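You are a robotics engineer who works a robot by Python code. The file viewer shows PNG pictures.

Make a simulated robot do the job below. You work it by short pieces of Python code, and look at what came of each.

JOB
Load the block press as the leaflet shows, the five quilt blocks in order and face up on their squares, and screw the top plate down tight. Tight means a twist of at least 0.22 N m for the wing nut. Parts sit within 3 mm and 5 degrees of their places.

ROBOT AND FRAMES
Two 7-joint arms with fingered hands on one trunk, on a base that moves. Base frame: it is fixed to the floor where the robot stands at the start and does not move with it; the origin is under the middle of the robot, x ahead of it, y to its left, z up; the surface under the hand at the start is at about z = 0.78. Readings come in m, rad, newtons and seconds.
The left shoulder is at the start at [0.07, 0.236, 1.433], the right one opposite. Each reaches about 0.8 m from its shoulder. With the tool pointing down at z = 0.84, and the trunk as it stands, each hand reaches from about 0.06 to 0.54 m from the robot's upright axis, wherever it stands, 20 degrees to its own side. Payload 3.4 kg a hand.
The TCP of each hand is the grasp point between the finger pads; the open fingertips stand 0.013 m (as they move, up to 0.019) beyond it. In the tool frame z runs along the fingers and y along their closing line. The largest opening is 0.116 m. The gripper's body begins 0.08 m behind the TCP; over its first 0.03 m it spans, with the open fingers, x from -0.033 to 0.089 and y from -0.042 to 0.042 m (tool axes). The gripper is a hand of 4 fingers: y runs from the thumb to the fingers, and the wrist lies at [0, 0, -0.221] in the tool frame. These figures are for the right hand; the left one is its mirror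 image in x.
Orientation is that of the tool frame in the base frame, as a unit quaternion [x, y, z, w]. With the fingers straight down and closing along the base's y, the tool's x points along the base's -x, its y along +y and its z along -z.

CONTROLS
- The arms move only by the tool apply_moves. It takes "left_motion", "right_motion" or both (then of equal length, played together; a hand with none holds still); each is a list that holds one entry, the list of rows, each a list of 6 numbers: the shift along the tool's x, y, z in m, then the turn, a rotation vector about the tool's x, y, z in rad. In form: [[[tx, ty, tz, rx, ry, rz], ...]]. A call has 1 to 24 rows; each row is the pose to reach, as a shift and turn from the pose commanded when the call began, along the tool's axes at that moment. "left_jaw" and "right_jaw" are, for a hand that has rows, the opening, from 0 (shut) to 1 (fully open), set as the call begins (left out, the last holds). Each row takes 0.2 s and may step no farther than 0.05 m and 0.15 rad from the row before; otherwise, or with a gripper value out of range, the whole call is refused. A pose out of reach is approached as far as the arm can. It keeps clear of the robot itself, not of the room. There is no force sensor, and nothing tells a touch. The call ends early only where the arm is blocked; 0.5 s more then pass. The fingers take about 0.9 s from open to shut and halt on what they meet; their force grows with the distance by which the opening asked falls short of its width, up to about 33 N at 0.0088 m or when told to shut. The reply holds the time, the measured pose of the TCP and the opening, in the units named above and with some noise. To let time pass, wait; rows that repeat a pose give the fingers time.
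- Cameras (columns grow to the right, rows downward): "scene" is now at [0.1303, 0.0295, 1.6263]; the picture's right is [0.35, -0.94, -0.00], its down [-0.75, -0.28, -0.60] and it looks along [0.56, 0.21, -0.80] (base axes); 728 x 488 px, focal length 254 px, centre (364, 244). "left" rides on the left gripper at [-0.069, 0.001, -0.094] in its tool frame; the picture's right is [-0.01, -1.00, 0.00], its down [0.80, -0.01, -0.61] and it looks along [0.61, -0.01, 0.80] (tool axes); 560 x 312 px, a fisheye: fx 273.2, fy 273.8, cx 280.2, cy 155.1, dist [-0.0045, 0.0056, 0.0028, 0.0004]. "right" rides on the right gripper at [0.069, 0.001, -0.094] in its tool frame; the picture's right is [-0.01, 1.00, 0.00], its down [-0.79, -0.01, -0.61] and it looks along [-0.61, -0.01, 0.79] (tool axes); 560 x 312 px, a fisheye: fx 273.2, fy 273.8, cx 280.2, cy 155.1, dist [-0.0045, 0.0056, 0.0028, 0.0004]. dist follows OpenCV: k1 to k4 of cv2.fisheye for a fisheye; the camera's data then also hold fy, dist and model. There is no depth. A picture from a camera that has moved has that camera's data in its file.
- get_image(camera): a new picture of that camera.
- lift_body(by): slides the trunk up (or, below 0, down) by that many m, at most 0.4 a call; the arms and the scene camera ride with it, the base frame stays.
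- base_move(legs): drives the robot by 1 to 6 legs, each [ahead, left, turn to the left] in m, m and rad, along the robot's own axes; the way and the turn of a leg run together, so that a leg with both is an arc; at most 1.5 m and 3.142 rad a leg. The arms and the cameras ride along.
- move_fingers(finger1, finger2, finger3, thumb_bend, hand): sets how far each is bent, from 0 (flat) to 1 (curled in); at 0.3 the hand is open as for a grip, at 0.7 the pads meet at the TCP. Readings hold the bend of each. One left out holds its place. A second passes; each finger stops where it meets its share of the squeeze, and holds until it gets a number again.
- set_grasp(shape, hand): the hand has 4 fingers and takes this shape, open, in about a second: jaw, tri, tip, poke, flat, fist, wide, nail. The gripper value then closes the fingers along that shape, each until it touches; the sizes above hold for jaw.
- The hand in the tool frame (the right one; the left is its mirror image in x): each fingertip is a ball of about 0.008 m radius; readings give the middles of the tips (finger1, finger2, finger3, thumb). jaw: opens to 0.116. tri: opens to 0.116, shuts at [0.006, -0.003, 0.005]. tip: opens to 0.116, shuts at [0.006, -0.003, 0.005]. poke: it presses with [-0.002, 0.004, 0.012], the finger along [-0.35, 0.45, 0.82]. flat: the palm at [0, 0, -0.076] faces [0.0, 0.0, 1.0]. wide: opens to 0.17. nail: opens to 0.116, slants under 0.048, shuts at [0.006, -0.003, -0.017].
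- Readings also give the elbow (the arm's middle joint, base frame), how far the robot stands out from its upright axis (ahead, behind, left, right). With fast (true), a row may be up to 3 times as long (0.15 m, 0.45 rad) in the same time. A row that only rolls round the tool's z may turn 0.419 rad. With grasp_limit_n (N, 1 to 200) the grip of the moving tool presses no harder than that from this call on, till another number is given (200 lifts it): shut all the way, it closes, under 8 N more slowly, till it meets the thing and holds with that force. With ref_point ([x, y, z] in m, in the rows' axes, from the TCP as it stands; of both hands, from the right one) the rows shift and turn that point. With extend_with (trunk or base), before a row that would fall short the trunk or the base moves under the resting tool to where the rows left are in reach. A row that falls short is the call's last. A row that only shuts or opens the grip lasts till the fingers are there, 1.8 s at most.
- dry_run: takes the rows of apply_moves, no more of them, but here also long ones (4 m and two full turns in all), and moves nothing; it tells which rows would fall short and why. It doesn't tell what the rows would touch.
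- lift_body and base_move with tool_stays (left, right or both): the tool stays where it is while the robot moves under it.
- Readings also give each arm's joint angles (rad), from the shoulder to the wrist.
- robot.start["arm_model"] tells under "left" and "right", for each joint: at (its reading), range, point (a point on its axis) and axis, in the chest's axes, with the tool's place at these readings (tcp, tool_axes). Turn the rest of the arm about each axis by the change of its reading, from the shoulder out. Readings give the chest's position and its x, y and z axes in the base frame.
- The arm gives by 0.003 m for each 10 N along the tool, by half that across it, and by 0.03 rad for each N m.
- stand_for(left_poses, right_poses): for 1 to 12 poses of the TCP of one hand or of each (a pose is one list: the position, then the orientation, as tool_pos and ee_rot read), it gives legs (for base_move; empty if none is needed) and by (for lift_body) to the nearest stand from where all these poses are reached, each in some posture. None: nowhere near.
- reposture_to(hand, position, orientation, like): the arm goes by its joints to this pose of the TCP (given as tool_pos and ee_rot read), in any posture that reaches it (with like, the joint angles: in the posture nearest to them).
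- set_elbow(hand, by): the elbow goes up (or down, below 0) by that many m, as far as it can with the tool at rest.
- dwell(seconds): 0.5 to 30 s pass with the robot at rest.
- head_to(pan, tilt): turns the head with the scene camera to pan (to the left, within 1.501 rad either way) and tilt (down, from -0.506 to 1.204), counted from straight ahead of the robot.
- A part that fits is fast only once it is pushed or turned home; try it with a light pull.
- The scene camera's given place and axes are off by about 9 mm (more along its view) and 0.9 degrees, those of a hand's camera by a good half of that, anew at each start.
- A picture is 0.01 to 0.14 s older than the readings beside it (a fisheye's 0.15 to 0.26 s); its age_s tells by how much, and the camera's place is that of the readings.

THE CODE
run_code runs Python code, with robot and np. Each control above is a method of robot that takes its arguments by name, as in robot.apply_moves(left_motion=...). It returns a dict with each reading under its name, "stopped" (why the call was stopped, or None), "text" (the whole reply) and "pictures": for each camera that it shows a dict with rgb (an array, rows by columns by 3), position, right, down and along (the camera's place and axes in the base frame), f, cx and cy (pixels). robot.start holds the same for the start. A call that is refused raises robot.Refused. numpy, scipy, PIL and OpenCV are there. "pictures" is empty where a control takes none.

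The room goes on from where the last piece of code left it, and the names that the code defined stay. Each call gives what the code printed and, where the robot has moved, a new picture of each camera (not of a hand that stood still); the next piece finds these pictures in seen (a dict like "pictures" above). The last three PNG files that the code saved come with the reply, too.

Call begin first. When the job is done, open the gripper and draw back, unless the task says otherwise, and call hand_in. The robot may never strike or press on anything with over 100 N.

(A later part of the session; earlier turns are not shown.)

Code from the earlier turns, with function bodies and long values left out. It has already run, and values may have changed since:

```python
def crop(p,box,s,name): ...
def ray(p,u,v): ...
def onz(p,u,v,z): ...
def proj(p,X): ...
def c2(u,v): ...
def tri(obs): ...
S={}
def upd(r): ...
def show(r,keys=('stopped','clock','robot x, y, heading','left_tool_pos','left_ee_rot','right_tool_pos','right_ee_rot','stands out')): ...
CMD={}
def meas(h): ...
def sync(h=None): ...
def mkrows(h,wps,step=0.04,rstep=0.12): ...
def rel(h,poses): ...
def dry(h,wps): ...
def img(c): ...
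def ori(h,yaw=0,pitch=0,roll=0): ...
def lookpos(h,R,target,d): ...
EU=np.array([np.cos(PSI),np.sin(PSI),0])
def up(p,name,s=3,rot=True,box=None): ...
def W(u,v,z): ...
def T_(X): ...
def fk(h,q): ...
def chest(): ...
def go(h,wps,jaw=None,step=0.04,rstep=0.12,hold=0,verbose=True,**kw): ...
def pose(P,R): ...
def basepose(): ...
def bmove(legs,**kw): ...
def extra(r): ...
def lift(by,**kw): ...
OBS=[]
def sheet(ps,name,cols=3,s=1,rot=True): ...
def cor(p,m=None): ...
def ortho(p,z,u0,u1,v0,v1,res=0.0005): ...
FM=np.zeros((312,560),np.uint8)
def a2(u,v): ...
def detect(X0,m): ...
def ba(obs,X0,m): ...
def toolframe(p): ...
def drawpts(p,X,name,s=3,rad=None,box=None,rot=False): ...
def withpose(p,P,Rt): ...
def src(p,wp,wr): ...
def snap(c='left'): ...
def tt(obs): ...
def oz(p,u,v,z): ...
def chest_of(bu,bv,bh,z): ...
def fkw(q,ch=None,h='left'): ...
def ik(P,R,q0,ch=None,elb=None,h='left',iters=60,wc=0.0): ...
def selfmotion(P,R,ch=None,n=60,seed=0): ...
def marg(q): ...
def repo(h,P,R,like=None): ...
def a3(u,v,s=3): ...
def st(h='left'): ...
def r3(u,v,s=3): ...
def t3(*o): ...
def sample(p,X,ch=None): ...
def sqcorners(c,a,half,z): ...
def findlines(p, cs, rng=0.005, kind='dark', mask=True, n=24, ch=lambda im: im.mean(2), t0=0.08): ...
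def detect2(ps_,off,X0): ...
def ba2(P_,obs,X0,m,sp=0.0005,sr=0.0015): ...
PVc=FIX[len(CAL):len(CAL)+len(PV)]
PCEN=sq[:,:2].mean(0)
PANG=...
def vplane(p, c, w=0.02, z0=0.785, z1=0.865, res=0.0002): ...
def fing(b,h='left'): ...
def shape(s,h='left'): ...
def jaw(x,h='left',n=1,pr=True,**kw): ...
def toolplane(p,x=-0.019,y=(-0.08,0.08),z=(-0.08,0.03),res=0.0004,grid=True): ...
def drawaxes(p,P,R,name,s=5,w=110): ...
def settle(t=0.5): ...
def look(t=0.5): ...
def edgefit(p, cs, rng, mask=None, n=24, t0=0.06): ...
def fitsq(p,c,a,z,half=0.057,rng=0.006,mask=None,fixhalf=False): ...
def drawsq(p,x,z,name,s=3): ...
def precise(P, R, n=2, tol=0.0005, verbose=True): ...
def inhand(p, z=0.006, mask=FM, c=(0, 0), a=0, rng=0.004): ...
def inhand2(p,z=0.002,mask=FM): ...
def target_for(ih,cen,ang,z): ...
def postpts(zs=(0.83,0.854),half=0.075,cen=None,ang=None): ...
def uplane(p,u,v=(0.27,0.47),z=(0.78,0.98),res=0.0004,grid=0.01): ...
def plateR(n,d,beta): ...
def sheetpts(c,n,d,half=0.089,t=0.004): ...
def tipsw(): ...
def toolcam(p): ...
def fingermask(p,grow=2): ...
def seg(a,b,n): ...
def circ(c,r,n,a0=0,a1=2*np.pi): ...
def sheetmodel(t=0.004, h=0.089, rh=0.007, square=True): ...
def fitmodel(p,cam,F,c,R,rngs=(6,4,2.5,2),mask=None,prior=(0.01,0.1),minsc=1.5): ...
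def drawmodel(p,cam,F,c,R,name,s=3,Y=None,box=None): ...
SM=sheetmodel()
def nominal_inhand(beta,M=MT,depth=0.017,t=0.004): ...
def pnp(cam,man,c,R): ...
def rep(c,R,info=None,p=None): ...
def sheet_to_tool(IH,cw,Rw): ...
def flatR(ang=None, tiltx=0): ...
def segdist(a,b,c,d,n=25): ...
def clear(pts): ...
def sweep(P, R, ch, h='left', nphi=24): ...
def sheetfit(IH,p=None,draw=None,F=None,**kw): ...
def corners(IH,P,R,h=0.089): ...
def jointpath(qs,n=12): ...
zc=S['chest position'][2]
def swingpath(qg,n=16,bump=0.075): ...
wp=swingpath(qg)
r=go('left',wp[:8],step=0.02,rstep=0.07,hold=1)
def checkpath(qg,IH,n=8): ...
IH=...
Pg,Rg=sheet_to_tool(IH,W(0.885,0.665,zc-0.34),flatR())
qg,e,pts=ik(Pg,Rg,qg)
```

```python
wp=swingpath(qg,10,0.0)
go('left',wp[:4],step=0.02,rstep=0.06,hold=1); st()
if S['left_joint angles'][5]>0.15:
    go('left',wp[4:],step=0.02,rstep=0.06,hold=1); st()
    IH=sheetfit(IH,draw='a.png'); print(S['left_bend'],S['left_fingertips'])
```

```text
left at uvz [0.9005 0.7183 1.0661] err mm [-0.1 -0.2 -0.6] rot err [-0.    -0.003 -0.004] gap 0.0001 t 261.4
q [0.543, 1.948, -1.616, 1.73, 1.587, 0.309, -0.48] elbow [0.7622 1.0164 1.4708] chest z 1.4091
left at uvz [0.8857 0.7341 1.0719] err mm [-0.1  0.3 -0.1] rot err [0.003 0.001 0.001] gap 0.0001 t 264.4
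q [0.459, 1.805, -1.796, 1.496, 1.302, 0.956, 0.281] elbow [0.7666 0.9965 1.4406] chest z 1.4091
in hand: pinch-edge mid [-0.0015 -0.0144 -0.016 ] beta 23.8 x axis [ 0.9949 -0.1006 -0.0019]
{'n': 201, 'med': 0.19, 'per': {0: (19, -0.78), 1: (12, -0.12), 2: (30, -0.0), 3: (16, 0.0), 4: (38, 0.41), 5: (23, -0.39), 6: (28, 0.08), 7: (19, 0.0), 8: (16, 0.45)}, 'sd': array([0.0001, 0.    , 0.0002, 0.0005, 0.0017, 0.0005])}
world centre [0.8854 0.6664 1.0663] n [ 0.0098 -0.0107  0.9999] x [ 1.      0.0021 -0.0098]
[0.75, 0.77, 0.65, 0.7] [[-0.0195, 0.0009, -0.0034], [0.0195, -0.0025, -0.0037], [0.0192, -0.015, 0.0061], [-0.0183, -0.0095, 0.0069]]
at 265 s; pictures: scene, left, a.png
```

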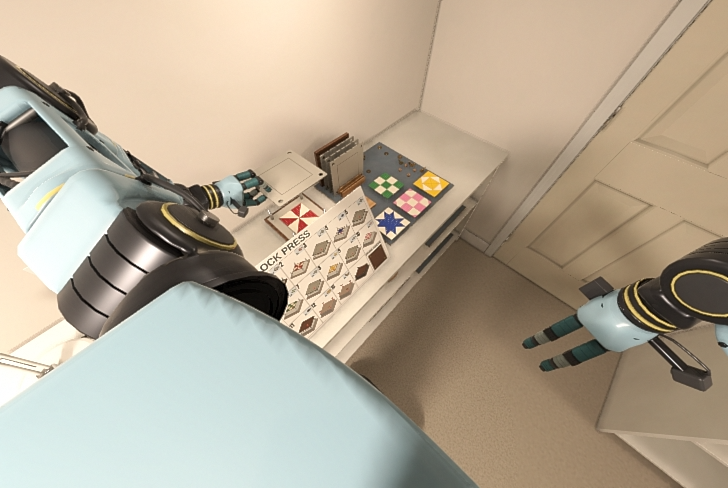

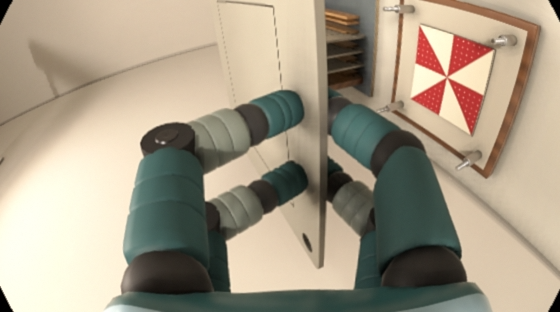

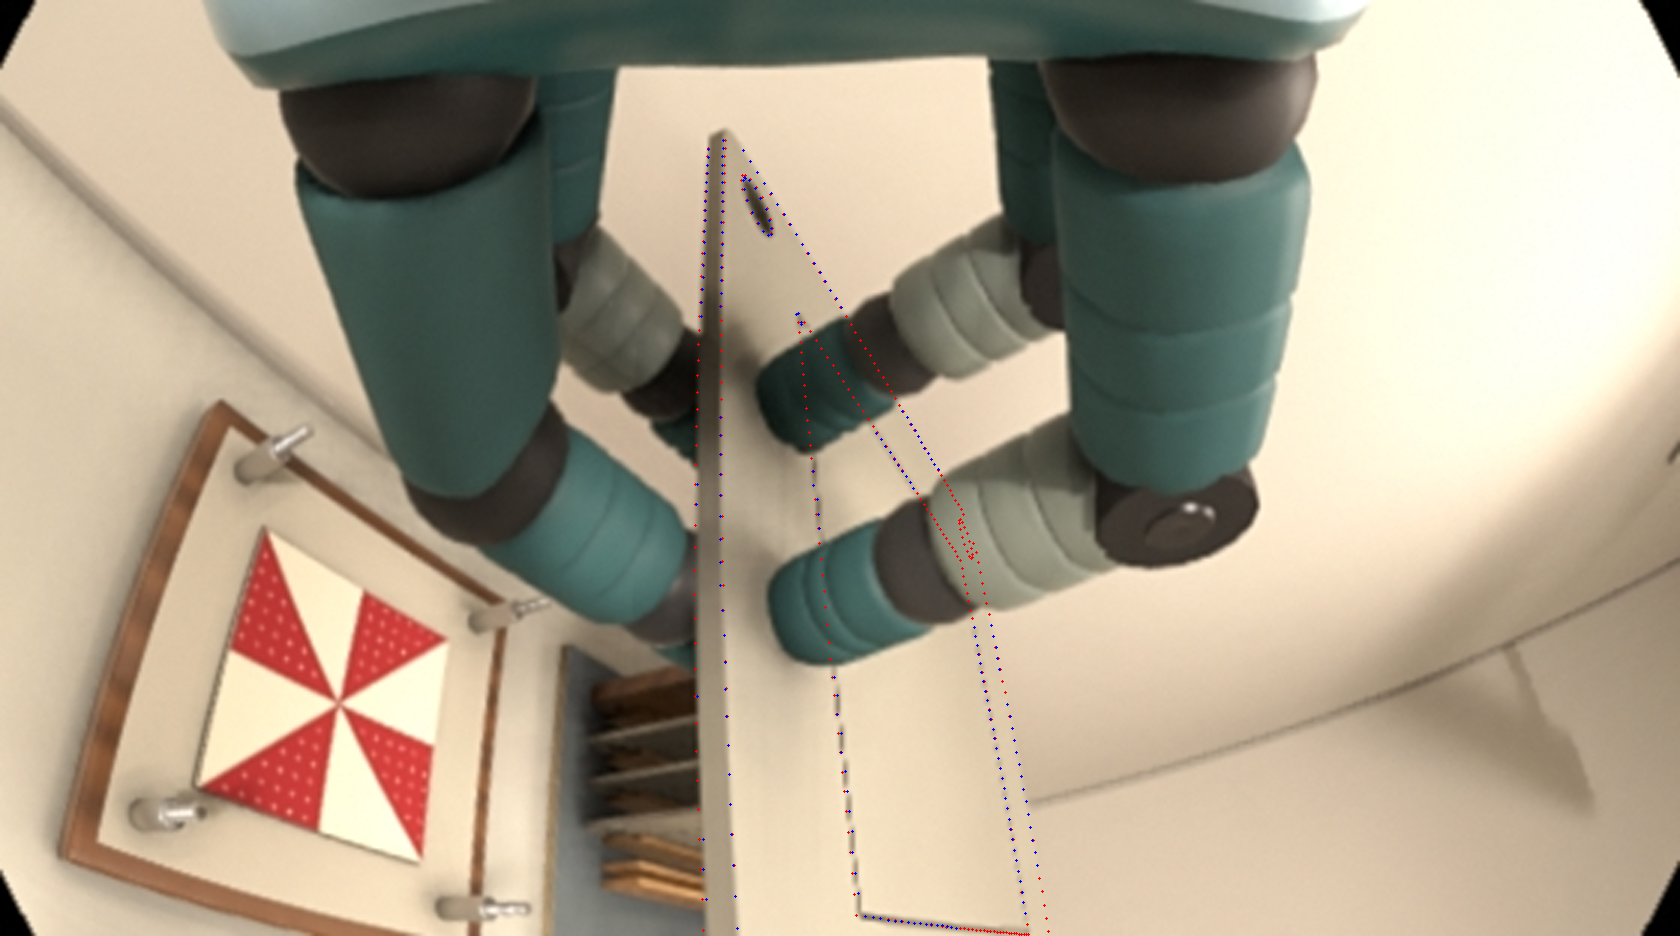

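```python
Pg,Rg=sheet_to_tool(IH,W(*PCEN,1.066),flatR())
go('left',[(Pg,Rg)],step=0.015,hold=1); st()
lift(-0.09); lift(-0.085); st()
IH=sheetfit(IH); p=OBS[-1]
P_,R_,pts,_=fkw(S['left_joint angles']); print('leaflet clearance',clear(pts))
def pressmodel(cam_pos_local=None,inlay=0.089,outer=0.095):
    F=[]
    for h in (inlay,outer):
        k=h-0.004
        for a,b in[((-k,h,0),(k,h,0)),((h,k,0),(h,-k,0)),((k,-h,0),(-k,-h,0)),((-h,-k,0),(-h,k,0))]: F.append(('edge',)+seg(a,b,30))
    return F
PRESS=(W(*PCEN,0.80),flatR())
def postsil(cam,pose,parts=((0.00575,0.004,0.027),(0.0028,0.034,0.052))):
    F=[]; cl=pose[1].inv().apply(cam['position']-pose[0])
    for i in(1,-1):
        for j in(1,-1):
            c=np.array([0.075*i,0.075*j,0]); d=c-cl; d[2]=0; d/=np.linalg.norm(d); e=np.array([d[1],-d[0],0])
            for r_,z0,z1 in parts:
                for s_ in(1,-1): F.append(('edge',)+seg(c+s_*r_*e+[0,0,z0],c+s_*r_*e+[0,0,z1],8))
    return F
drawmodel(p,cor(p),pressmodel()+postsil(cor(p),PRESS),*PRESS,'a.png')
```

```text
left at uvz [0.9316 0.7117 1.0692] err mm [-1.3  0.3 -1.6] rot err [0.003 0.002 0.001] gap 0.0001 t 266.3
q [0.452, 1.688, -1.752, 1.218, 1.204, 0.977, 0.476] elbow [0.7691 0.9855 1.4117] chest z 1.4091
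chest [0.2623 1.0517 1.3193]
chest [0.2608 1.0514 1.233 ]
q [0.438, 1.695, -1.735, 1.223, 1.203, 0.972, 0.478] elbow [0.7692 0.9815 1.2344] chest z 1.233
in hand: pinch-edge mid [-0.0016 -0.0144 -0.0157] beta 23.7 x axis [ 0.9947 -0.1026 -0.0047]
{'n': 187, 'med': 0.21, 'per': {0: (19, -0.6), 1: (12, -0.4), 2: (27, -0.19), 3: (18, -0.01), 4: (26, 0.61), 5: (23, -0.11), 6: (26, 0.1), 7: (23, -0.21), 8: (13, 0.4)}, 'sd': array([0.0001, 0.    , 0.0002, 0.0005, 0.0016, 0.0005])}
world centre [0.9321 0.6432 0.8907] n [ 0.0017 -0.0036  1.    ] x [ 1.      0.0003 -0.0017]
leaflet clearance 0.161
at 270 s; pictures: scene, right, left, a.png
```

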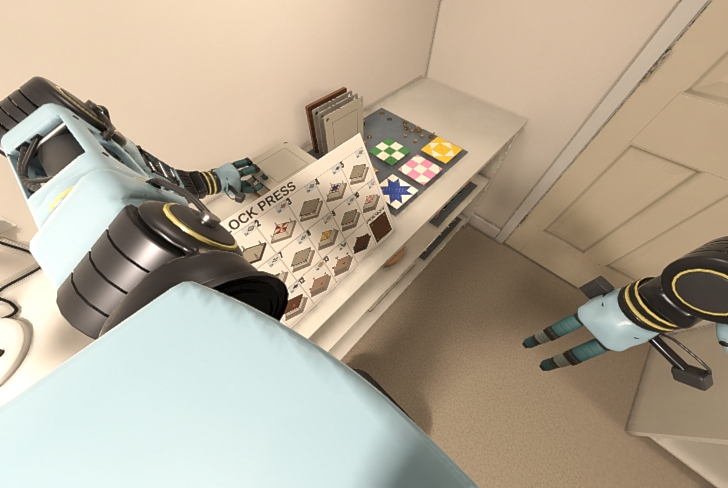

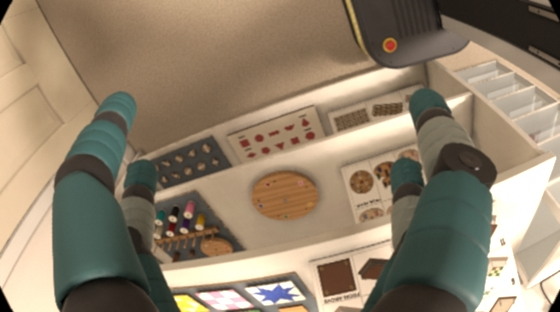

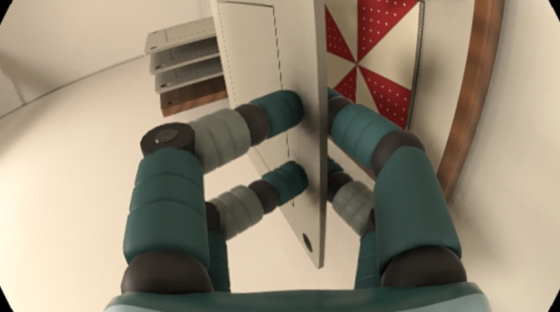

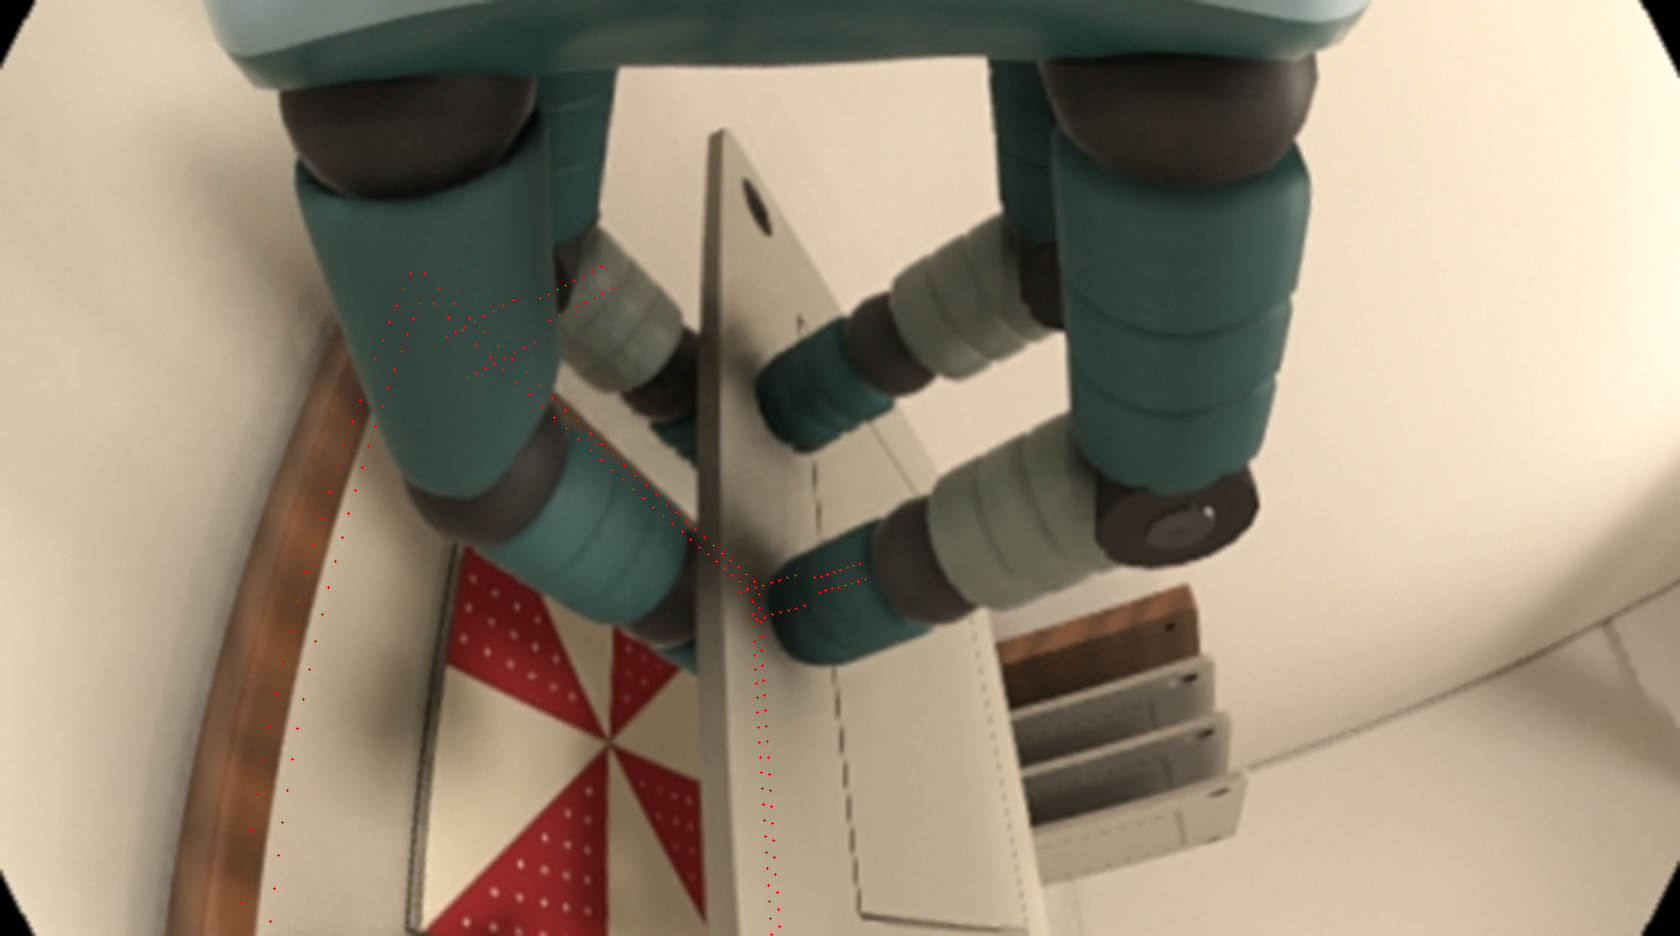

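```python
print('red centre seen at',oz(p,*r3(609,743),0.8025),'line pts',oz(p,*r3(408,915),0.80),oz(p,*r3(455,550),0.80),'inlay',oz(p,*r3(258,920),0.80),oz(p,*r3(330,520),0.80))
for q in PVc[1:]:
    print([np.round(fitsq(q,PCEN,PANG,0.80,half=h,rng=0.003,mask=FM)[0],4) for h in (0.092,0.100)])
```

```text
red centre seen at [0.9325 0.643  0.8025] line pts [0.8785 0.7022 0.8   ] [0.9614 0.7014 0.8   ] inlay [0.8712 0.7347 0.8   ] [0.9495 0.7357 0.8   ]
[array([ 0.9327,  0.6428, -0.0098,  0.0904]), array([ 0.931 ,  0.6438, -0.0068,  0.0996])]
[array([ 0.9326,  0.6427, -0.0093,  0.0905]), array([ 0.9325,  0.6434, -0.0082,  0.0993])]
[array([ 0.9326,  0.6428, -0.0069,  0.0904]), array([ 0.9325,  0.6435, -0.0073,  0.0994])]
[array([ 0.9325,  0.6429, -0.0008,  0.0904]), array([ 0.9312,  0.6424, -0.0046,  0.0997])]
[array([ 0.9327,  0.643 , -0.0036,  0.0906]), array([ 0.9318,  0.6422, -0.0017,  0.0996])]
[array([ 0.9326,  0.6433, -0.0046,  0.0906]), array([ 0.9327,  0.6432, -0.0072,  0.0993])]
at 270 s; pictures: none, as the robot has not moved
```

```python
def quiet_fit(IH,F=None,draw=None):
    p=look(); cam=toolcam(p); F=F or SM
    c,R,info=fitmodel(p,cam,F,IH[0],IH[1],mask=fingermask(p),rngs=(5,3,2))
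    P,Rt=toolframe(p); cw=T_(P+Rt@c); n=T_(Rt@R.apply([0,0,1])); x=T_(Rt@R.apply([1,0,0]))
    print('z',round(cw[2],4),'off mm',np.round((cw[:2]-PCEN)*1e3,1),'yaw mrad',round((np.arctan2(x[1],x[0])-PANG)*1e3,1),'n',np.round(n[:2],4),'| moved in hand mm',np.round((c-IH[0])*1e3,1),'mrad',np.round((R*IH[1].inv()).as_rotvec()*1e3,0),info['med'])
    if draw: drawmodel(p,cam,F,c,R,draw,Y=info['Y'])
    return (c,R),cw,n,x
OFF=np.zeros(3)
for z in (0.866,0.856,0.848,0.840):
    Pg,Rg=sheet_to_tool(IH,W(*PCEN,z),flatR())
    go('left',[(Pg+OFF,Rg)],step=0.004,hold=1,verbose=False)
    ih,cw,n,x=quiet_fit(IH,draw='a.png')
    if (ih[1]*IH[1].inv()).magnitude()>0.02: print('contact?'); break
    OFF-=0.6*W(cw[0]-PCEN[0],cw[1]-PCEN[1],cw[2]-z)
st()
```

```text
z 0.8664 off mm [-0.2  0.6] yaw mrad 4.9 n [-0.0029  0.0019] | moved in hand mm [-0.  -0.1 -0.1] mrad [-0. -1.  0.] 0.25
z 0.8553 off mm [-0.2  1. ] yaw mrad 4.5 n [-0.0012  0.0002] | moved in hand mm [-0.  -0.  -0.1] mrad [ 0. -1. -1.] 0.27
z 0.8477 off mm [0.2 1.1] yaw mrad 5.4 n [-0.002   0.0015] | moved in hand mm [ 0.  -0.1 -0.1] mrad [ 0. -0. -1.] 0.28
z 0.8399 off mm [-1.3 -0.3] yaw mrad 5.2 n [-0.0013  0.0002] | moved in hand mm [ 0.1 -0.   0. ] mrad [ 0.  0. -1.] 0.29
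q [0.384, 1.492, -1.78, 1.007, 1.288, 1.049, 0.464] elbow [0.7637 0.9625 1.185 ] chest z 1.2329
at 277 s; pictures: scene, left, a.png
```

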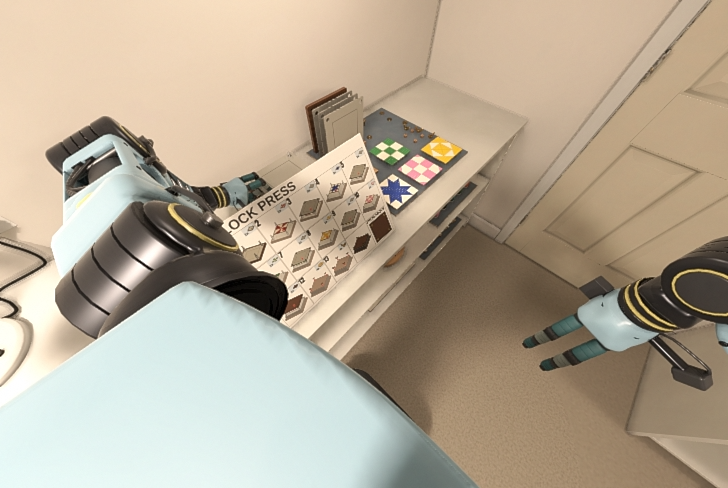

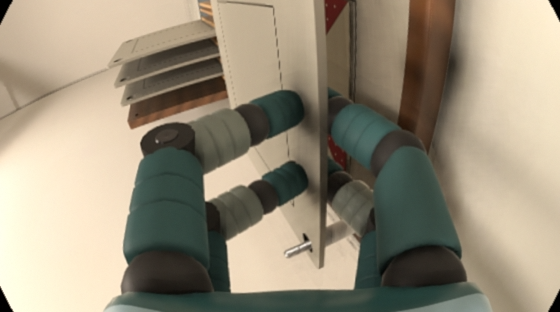

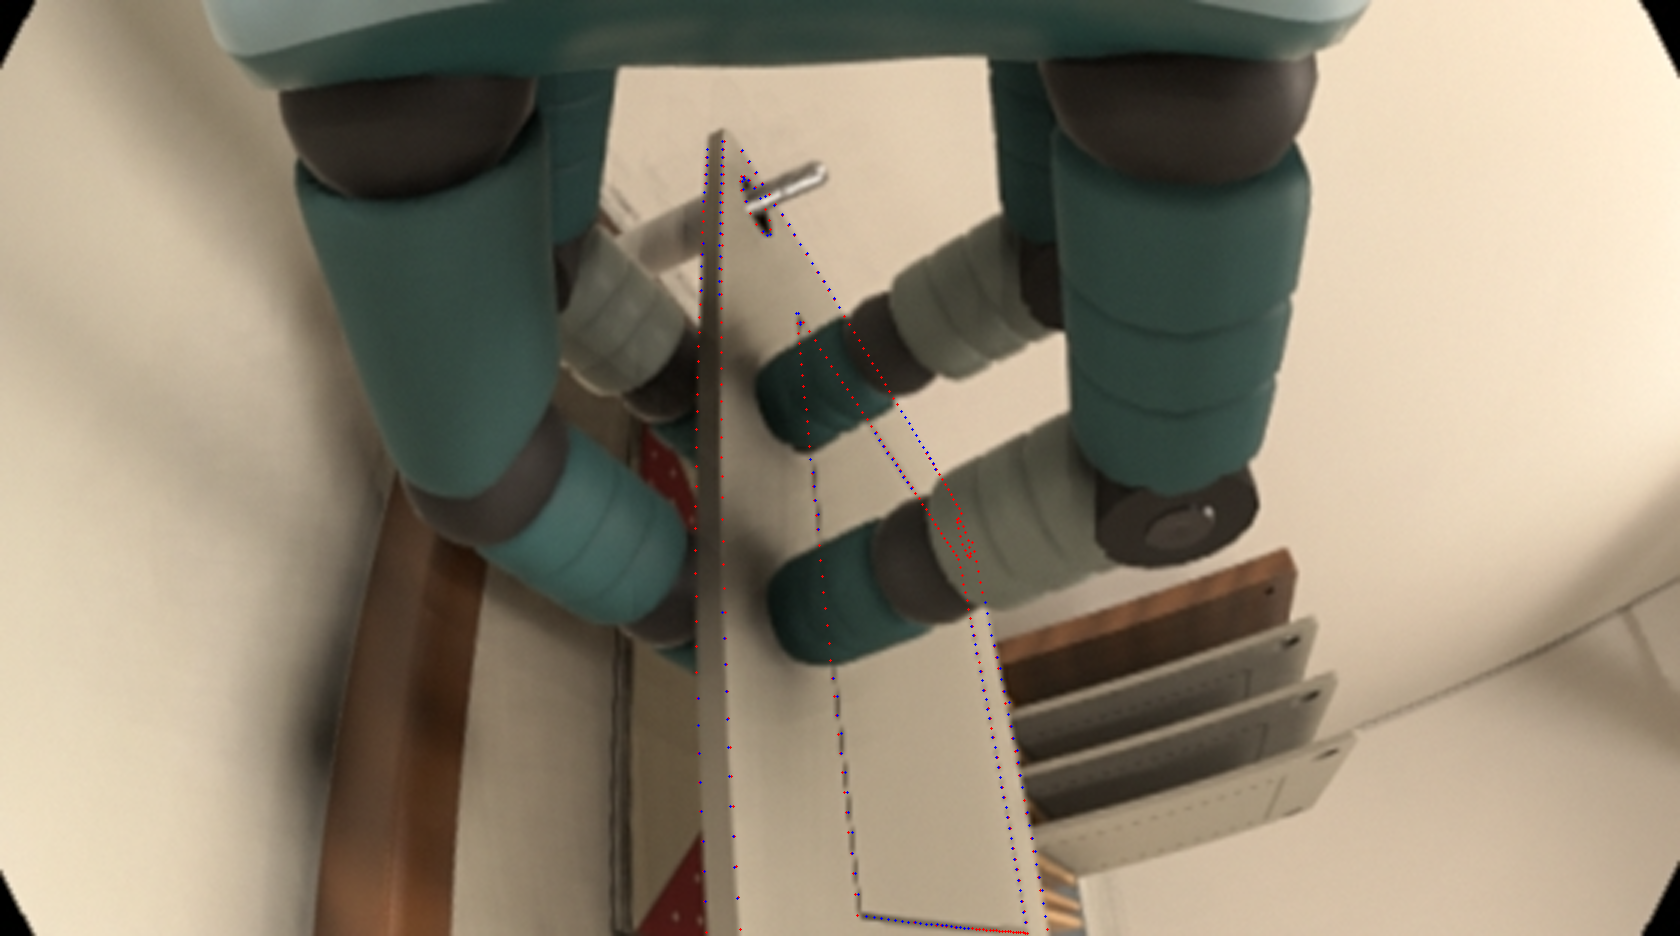

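```python
OFF=OFF*0.5
for z in (0.835,0.8305):
    Pg,Rg=sheet_to_tool(IH,W(*PCEN,z),flatR(PANG-0.003))
    go('left',[(Pg+OFF,Rg)],step=0.003,hold=1,verbose=False)
    ih,cw,n,x=quiet_fit(IH,draw='a.png')
    if (ih[1]*IH[1].inv()).magnitude()>0.02: print('contact?'); break
print(tipsw())
```

```text
z 0.8348 off mm [0.2 1.1] yaw mrad -3.2 n [ 0.0011 -0.0029] | moved in hand mm [ 0.1 -0.1 -0. ] mrad [ 0.  1. -2.] 0.29
z 0.8303 off mm [1.1 2.4] yaw mrad -1.9 n [-0.0003  0.0001] | moved in hand mm [ 0.1  0.1 -0.1] mrad [-3.  2. -2.] 0.27
[[0.9151 0.7178 0.836 ]
 [0.9542 0.7173 0.8366]
 [0.9551 0.7133 0.8213]
 [0.9172 0.7125 0.8225]]
at 280 s; pictures: scene, left, a.png
```

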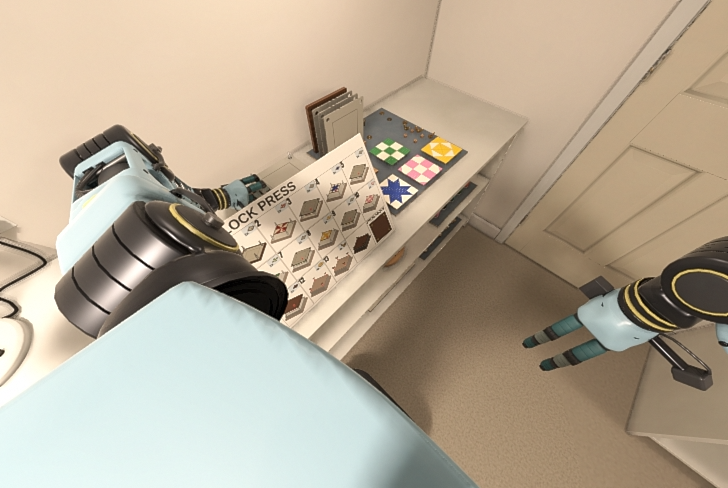

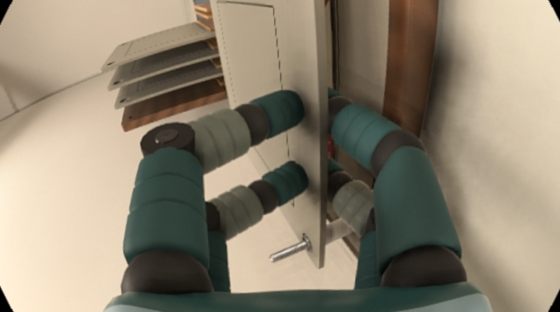

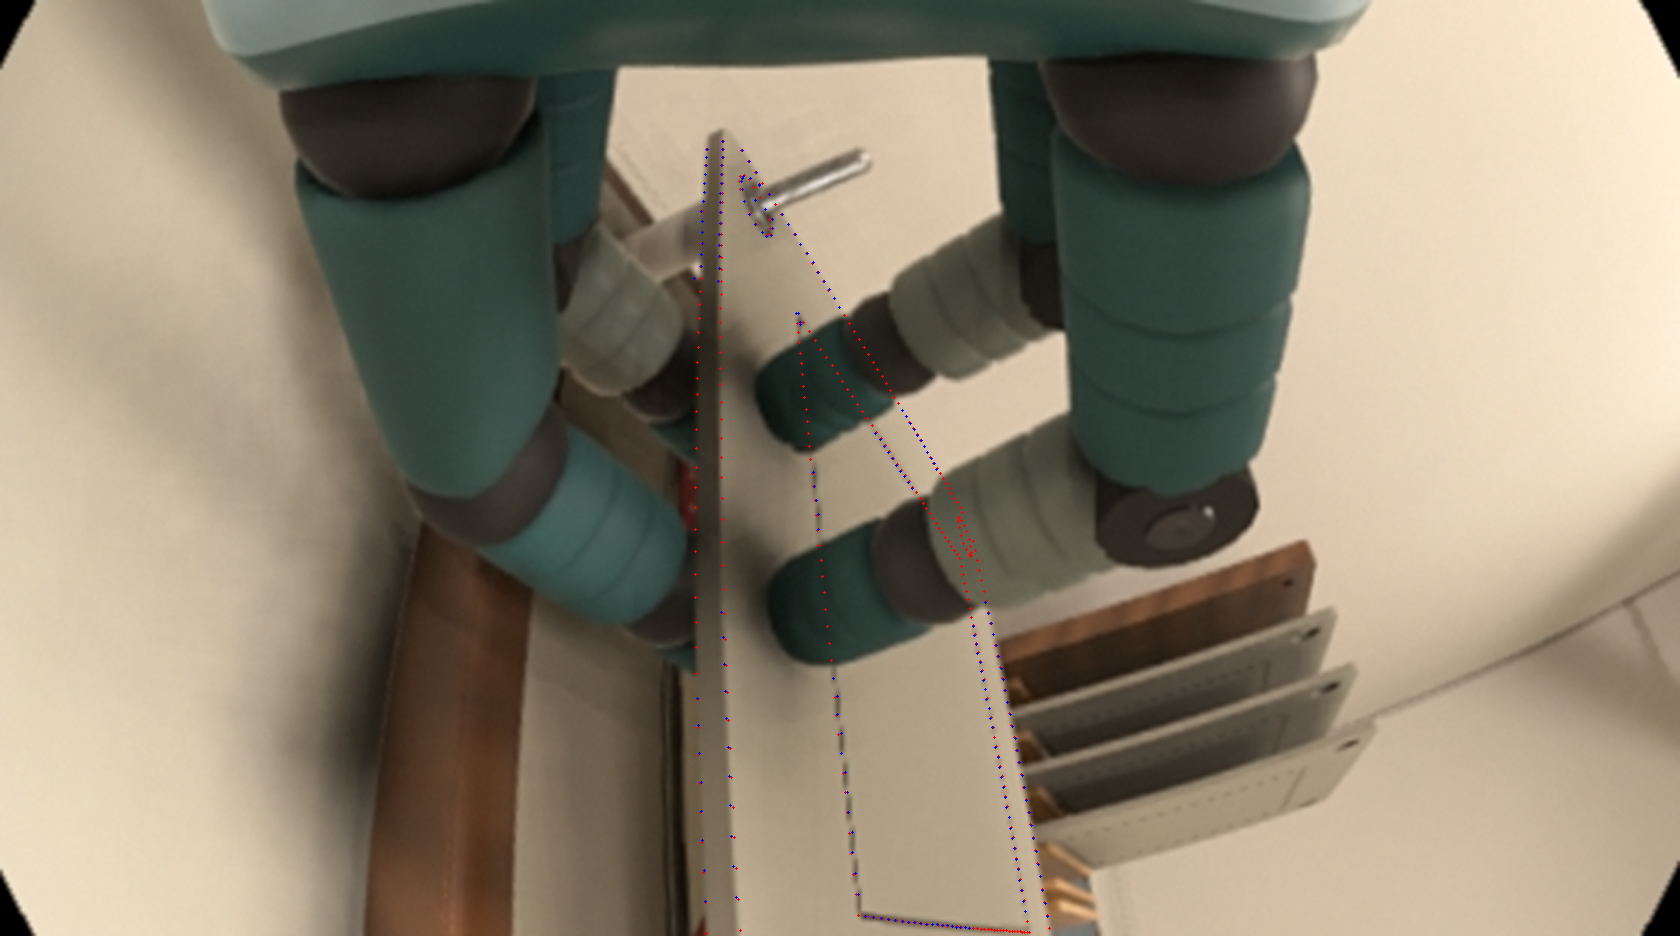

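```python
fing([0.68,0.68,0.645,0.645]); pa=look()
go('left',[(CMD['left'][0]+W(0,0.045,0.0),None)],step=0.005,hold=1); pb=look()
go('left',[(CMD['left'][0]+W(0,0.01,0.09),None)],step=0.02,hold=1); pc=look()
sheet([pa,pb,pc],'a.png',2,1.5)
```

```text
bend [0.69, 0.69, 0.67, 0.66] gap 0.0146 [[-0.0191, 0.0102, 0.0017], [0.019, 0.0099, 0.0028], [0.0183, -0.0115, 0.0051], [-0.0184, -0.0182, 0.0069]]
left at uvz [0.933  0.7559 0.8339] err mm [-0.5 -0.1 -1.8] rot err [ 0.001 -0.002 -0.004] gap 0.013 t 283.9
left at uvz [0.9335 0.7654 0.9261] err mm [-0.  -0.6  0.4] rot err [ 0.001 -0.003 -0.001] gap 0.013 t 286.0
at 286 s; pictures: scene, left, a.png
```

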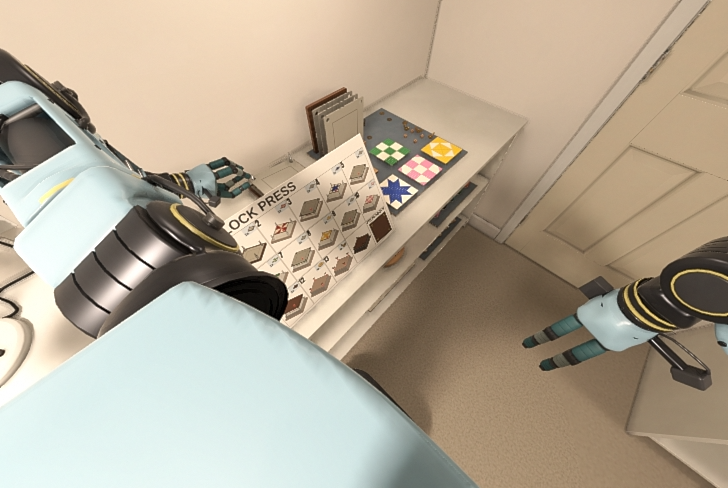

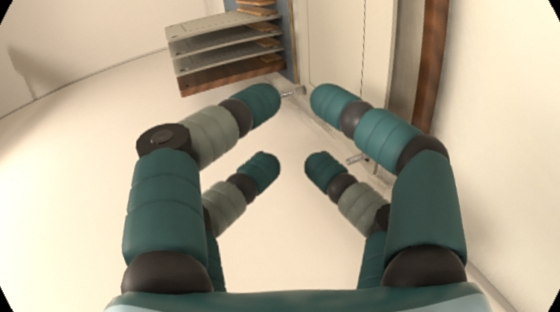

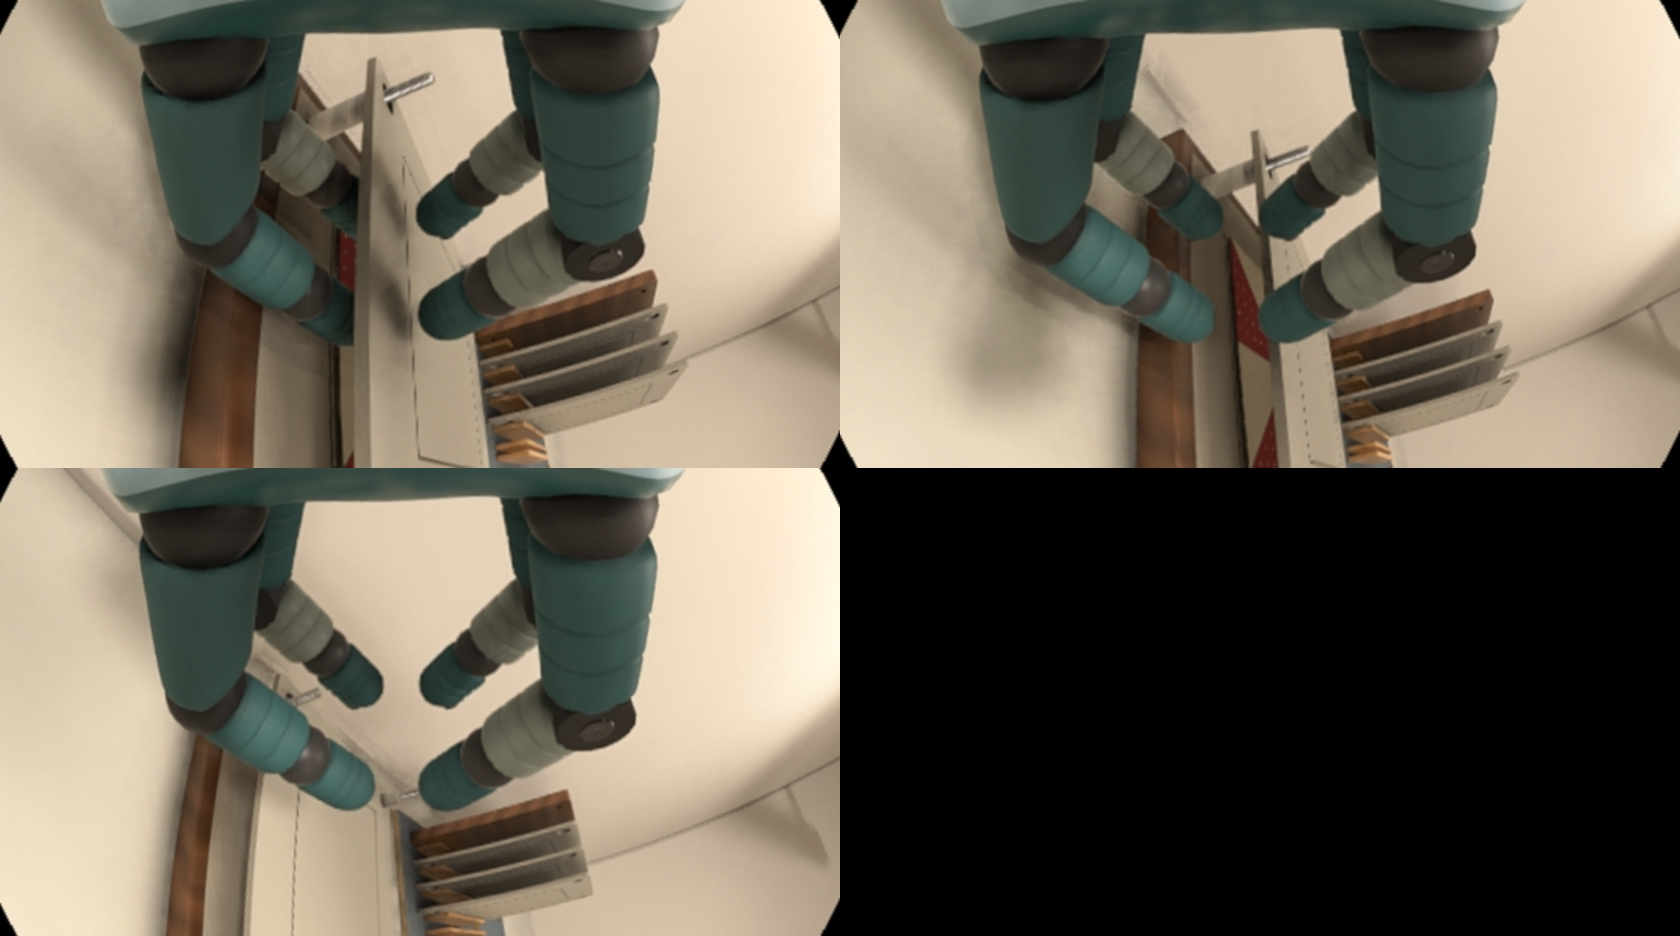

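```python
shape('jaw')
go('left',[(W(0.92,0.74,0.95),None)]); lift(0.06); st()
go('left',[(W(0.885,0.70,0.95),ori('left',0,0,-0.55))],hold=1); st()
p=look()
def flatmodel(t=0.004,h=0.089,rh=0.007,square=True):
    F=[]; s=0.0576; k=h-0.008
    if square:
        for a,b in[((-s,s,0),(s,s,0)),((s,s,0),(s,-s,0)),((s,-s,0),(-s,-s,0)),((-s,-s,0),(-s,s,0))]: F.append(('dark',)+seg(a,b,40))
    for a,b in[((-k,h,0),(k,h,0)),((h,k,0),(h,-k,0)),((k,-h,0),(-k,-h,0)),((-h,-k,0),(-h,k,0))]: F.append(('edge',)+seg(a,b,20))
    return F
FL=flatmodel()
def worldfit(p,z,tilt=0,F=None,draw='a.png',rngs=(10,6,3,2),prior=(0.01,0.1),mask=None):
    F=F or FL
    c,R,info=fitmodel(p,cor(p),F,W(*PCEN,z),flatR(None,tilt),rngs=rngs,mask=FM if mask is None else mask,prior=prior)
    cw=T_(c); n=T_(R.apply([0,0,1])); x=T_(R.apply([1,0,0]))
    print('top z',round(cw[2],4),'off mm',np.round((cw[:2]-PCEN)*1e3,1),'yaw mrad',round((np.arctan2(x[1],x[0])-PANG)*1e3,1),'n',np.round(n[:2],4),'med',info['med'],'corner z',np.round([T_(c+R.apply([0.075*i,0.075*j,0]))[2] for i,j in[(1,1),(1,-1),(-1,-1),(-1,1)]],4))
    if draw: drawmodel(p,cor(p),F,c,R,draw,Y=info['Y'])
    return c,R
c,R=worldfit(p,0.824,0.12)
```

```text
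jaw bend [0.33, 0.33, 0.33, 0.31] gap 0.1129 [[-0.019, 0.0616, 0.0056], [0.0194, 0.062, 0.0053], [0.0194, -0.0624, 0.0055], [-0.0189, -0.0657, 0.0034]]
left at uvz [0.9207 0.7423 0.948 ] err mm [ 0.7  2.3 -2. ] rot err [ 0.003 -0.003 -0.001] gap 0.1151 t 288.3
chest [0.2622 1.0515 1.2935]
q [0.374, 1.909, -1.702, 1.45, 1.204, 1.007, 0.445] elbow [0.7638 1.0041 1.3533] chest z 1.2935
left at uvz [0.8858 0.7006 0.9518] err mm [0.8 0.6 1.8] rot err [-0.001 -0.006  0.001] gap 0.1151 t 291.4
q [-0.236, 2.032, -0.963, 1.581, 0.644, 0.375, 1.236] elbow [0.7476 0.9389 1.3872] chest z 1.2935
top z 0.8227 off mm [0.6 1.3] yaw mrad -5.9 n [-0.033  -0.1223] med 0.21 corner z [0.8343 0.8159 0.8111 0.8295]
at 292 s; pictures: scene, right, left, a.png
```

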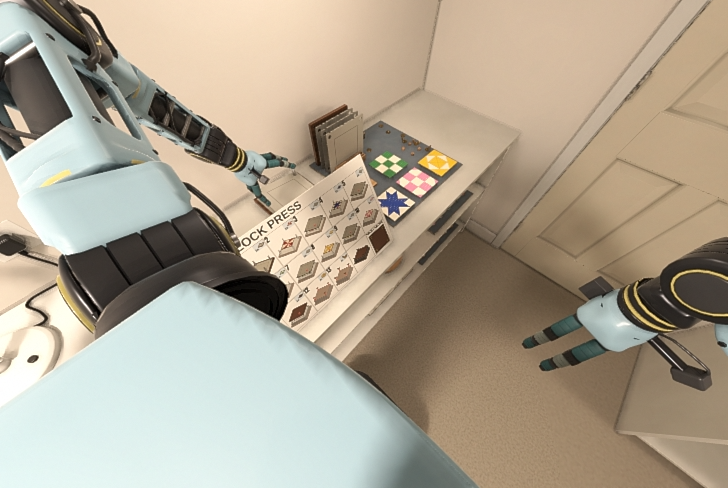

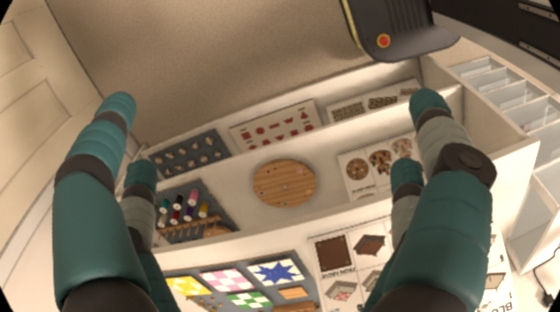

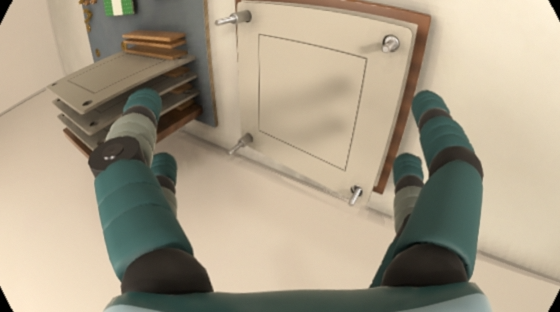

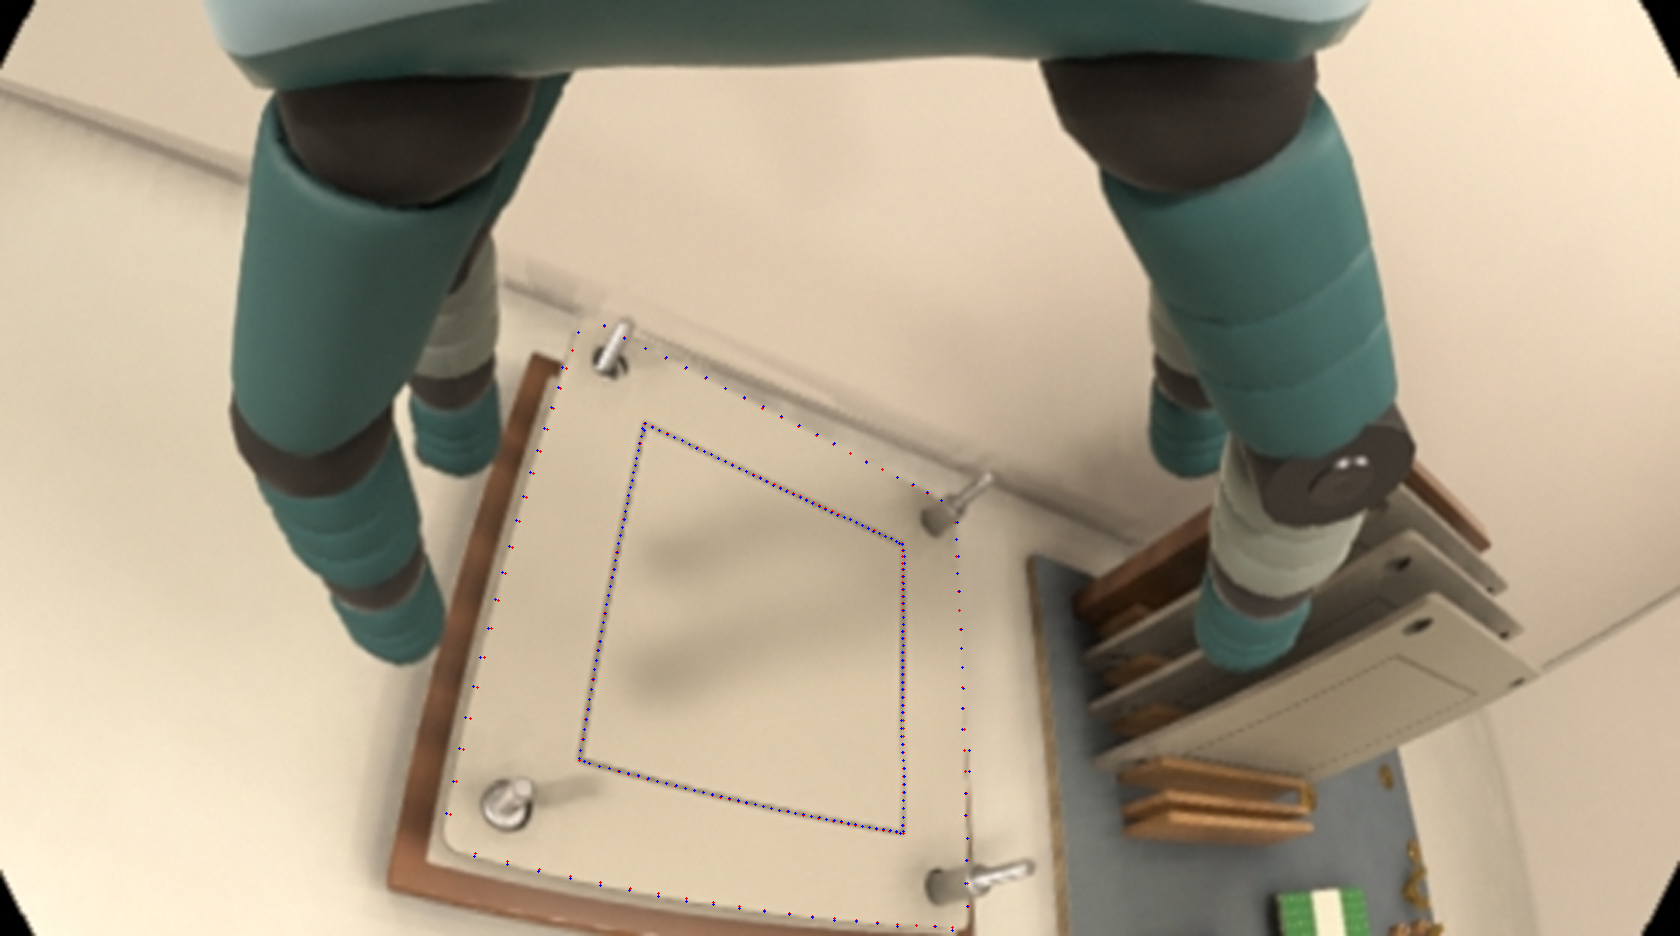

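```python
jaw(0.03,n=5)
Rp=ori('left',0,0,-0.55)
tl=np.array(S['left_fingertips']); w=Rp.apply(tl); k=np.argmin(w[:,2]-w@EU*0.1); print(k,T_(w))
tip=W(PCEN[0]+0.052,PCEN[1]+0.081,0.8345+0.008)
Pp=tip-w[k]
go('left',[(Pp+[0,0,0.03],Rp),(Pp+[0,0,0.003],Rp,0.008)],hold=1); st()
ims=[look()]
for i in range(5):
    go('left',[(CMD['left'][0]-[0,0,0.002],None)],hold=1,verbose=False); ims.append(look())
    print(round((S['left_tool_pos'][2]-CMD['left'][0][2])*1e3,1),tipsw()[k])
sheet(ims,'a.png',3,1)
```

```text
jaw 0.03 bend [0.69, 0.69, 0.69, 0.69] gap 0.003 [[-0.0189, 0.0101, 0.0047], [0.0193, 0.0104, 0.0048], [0.019, -0.0098, 0.0048], [-0.019, -0.0104, 0.0045]] t 296.9
2 [[-0.0189 -0.0111  0.0013]
 [ 0.0193 -0.0114  0.0013]
 [ 0.019   0.0058 -0.0092]
 [-0.019   0.0065 -0.0093]]
left at uvz [0.9652 0.7167 0.8551] err mm [-0.3 -1.4  0.4] rot err [-0.002  0.    -0.   ] gap 0.003 t 299.0
q [-0.367, 1.377, -0.379, 0.845, -0.447, 0.646, 1.758] elbow [0.76   0.977  1.2254] chest z 1.2946
1.0 [0.9841 0.7236 0.8445]
1.0 [0.9841 0.7228 0.8425]
0.2 [0.9848 0.7231 0.8397]
0.6 [0.9848 0.7221 0.8381]
-0.2 [0.9845 0.7231 0.8353]
at 305 s; pictures: scene, left, a.png
```

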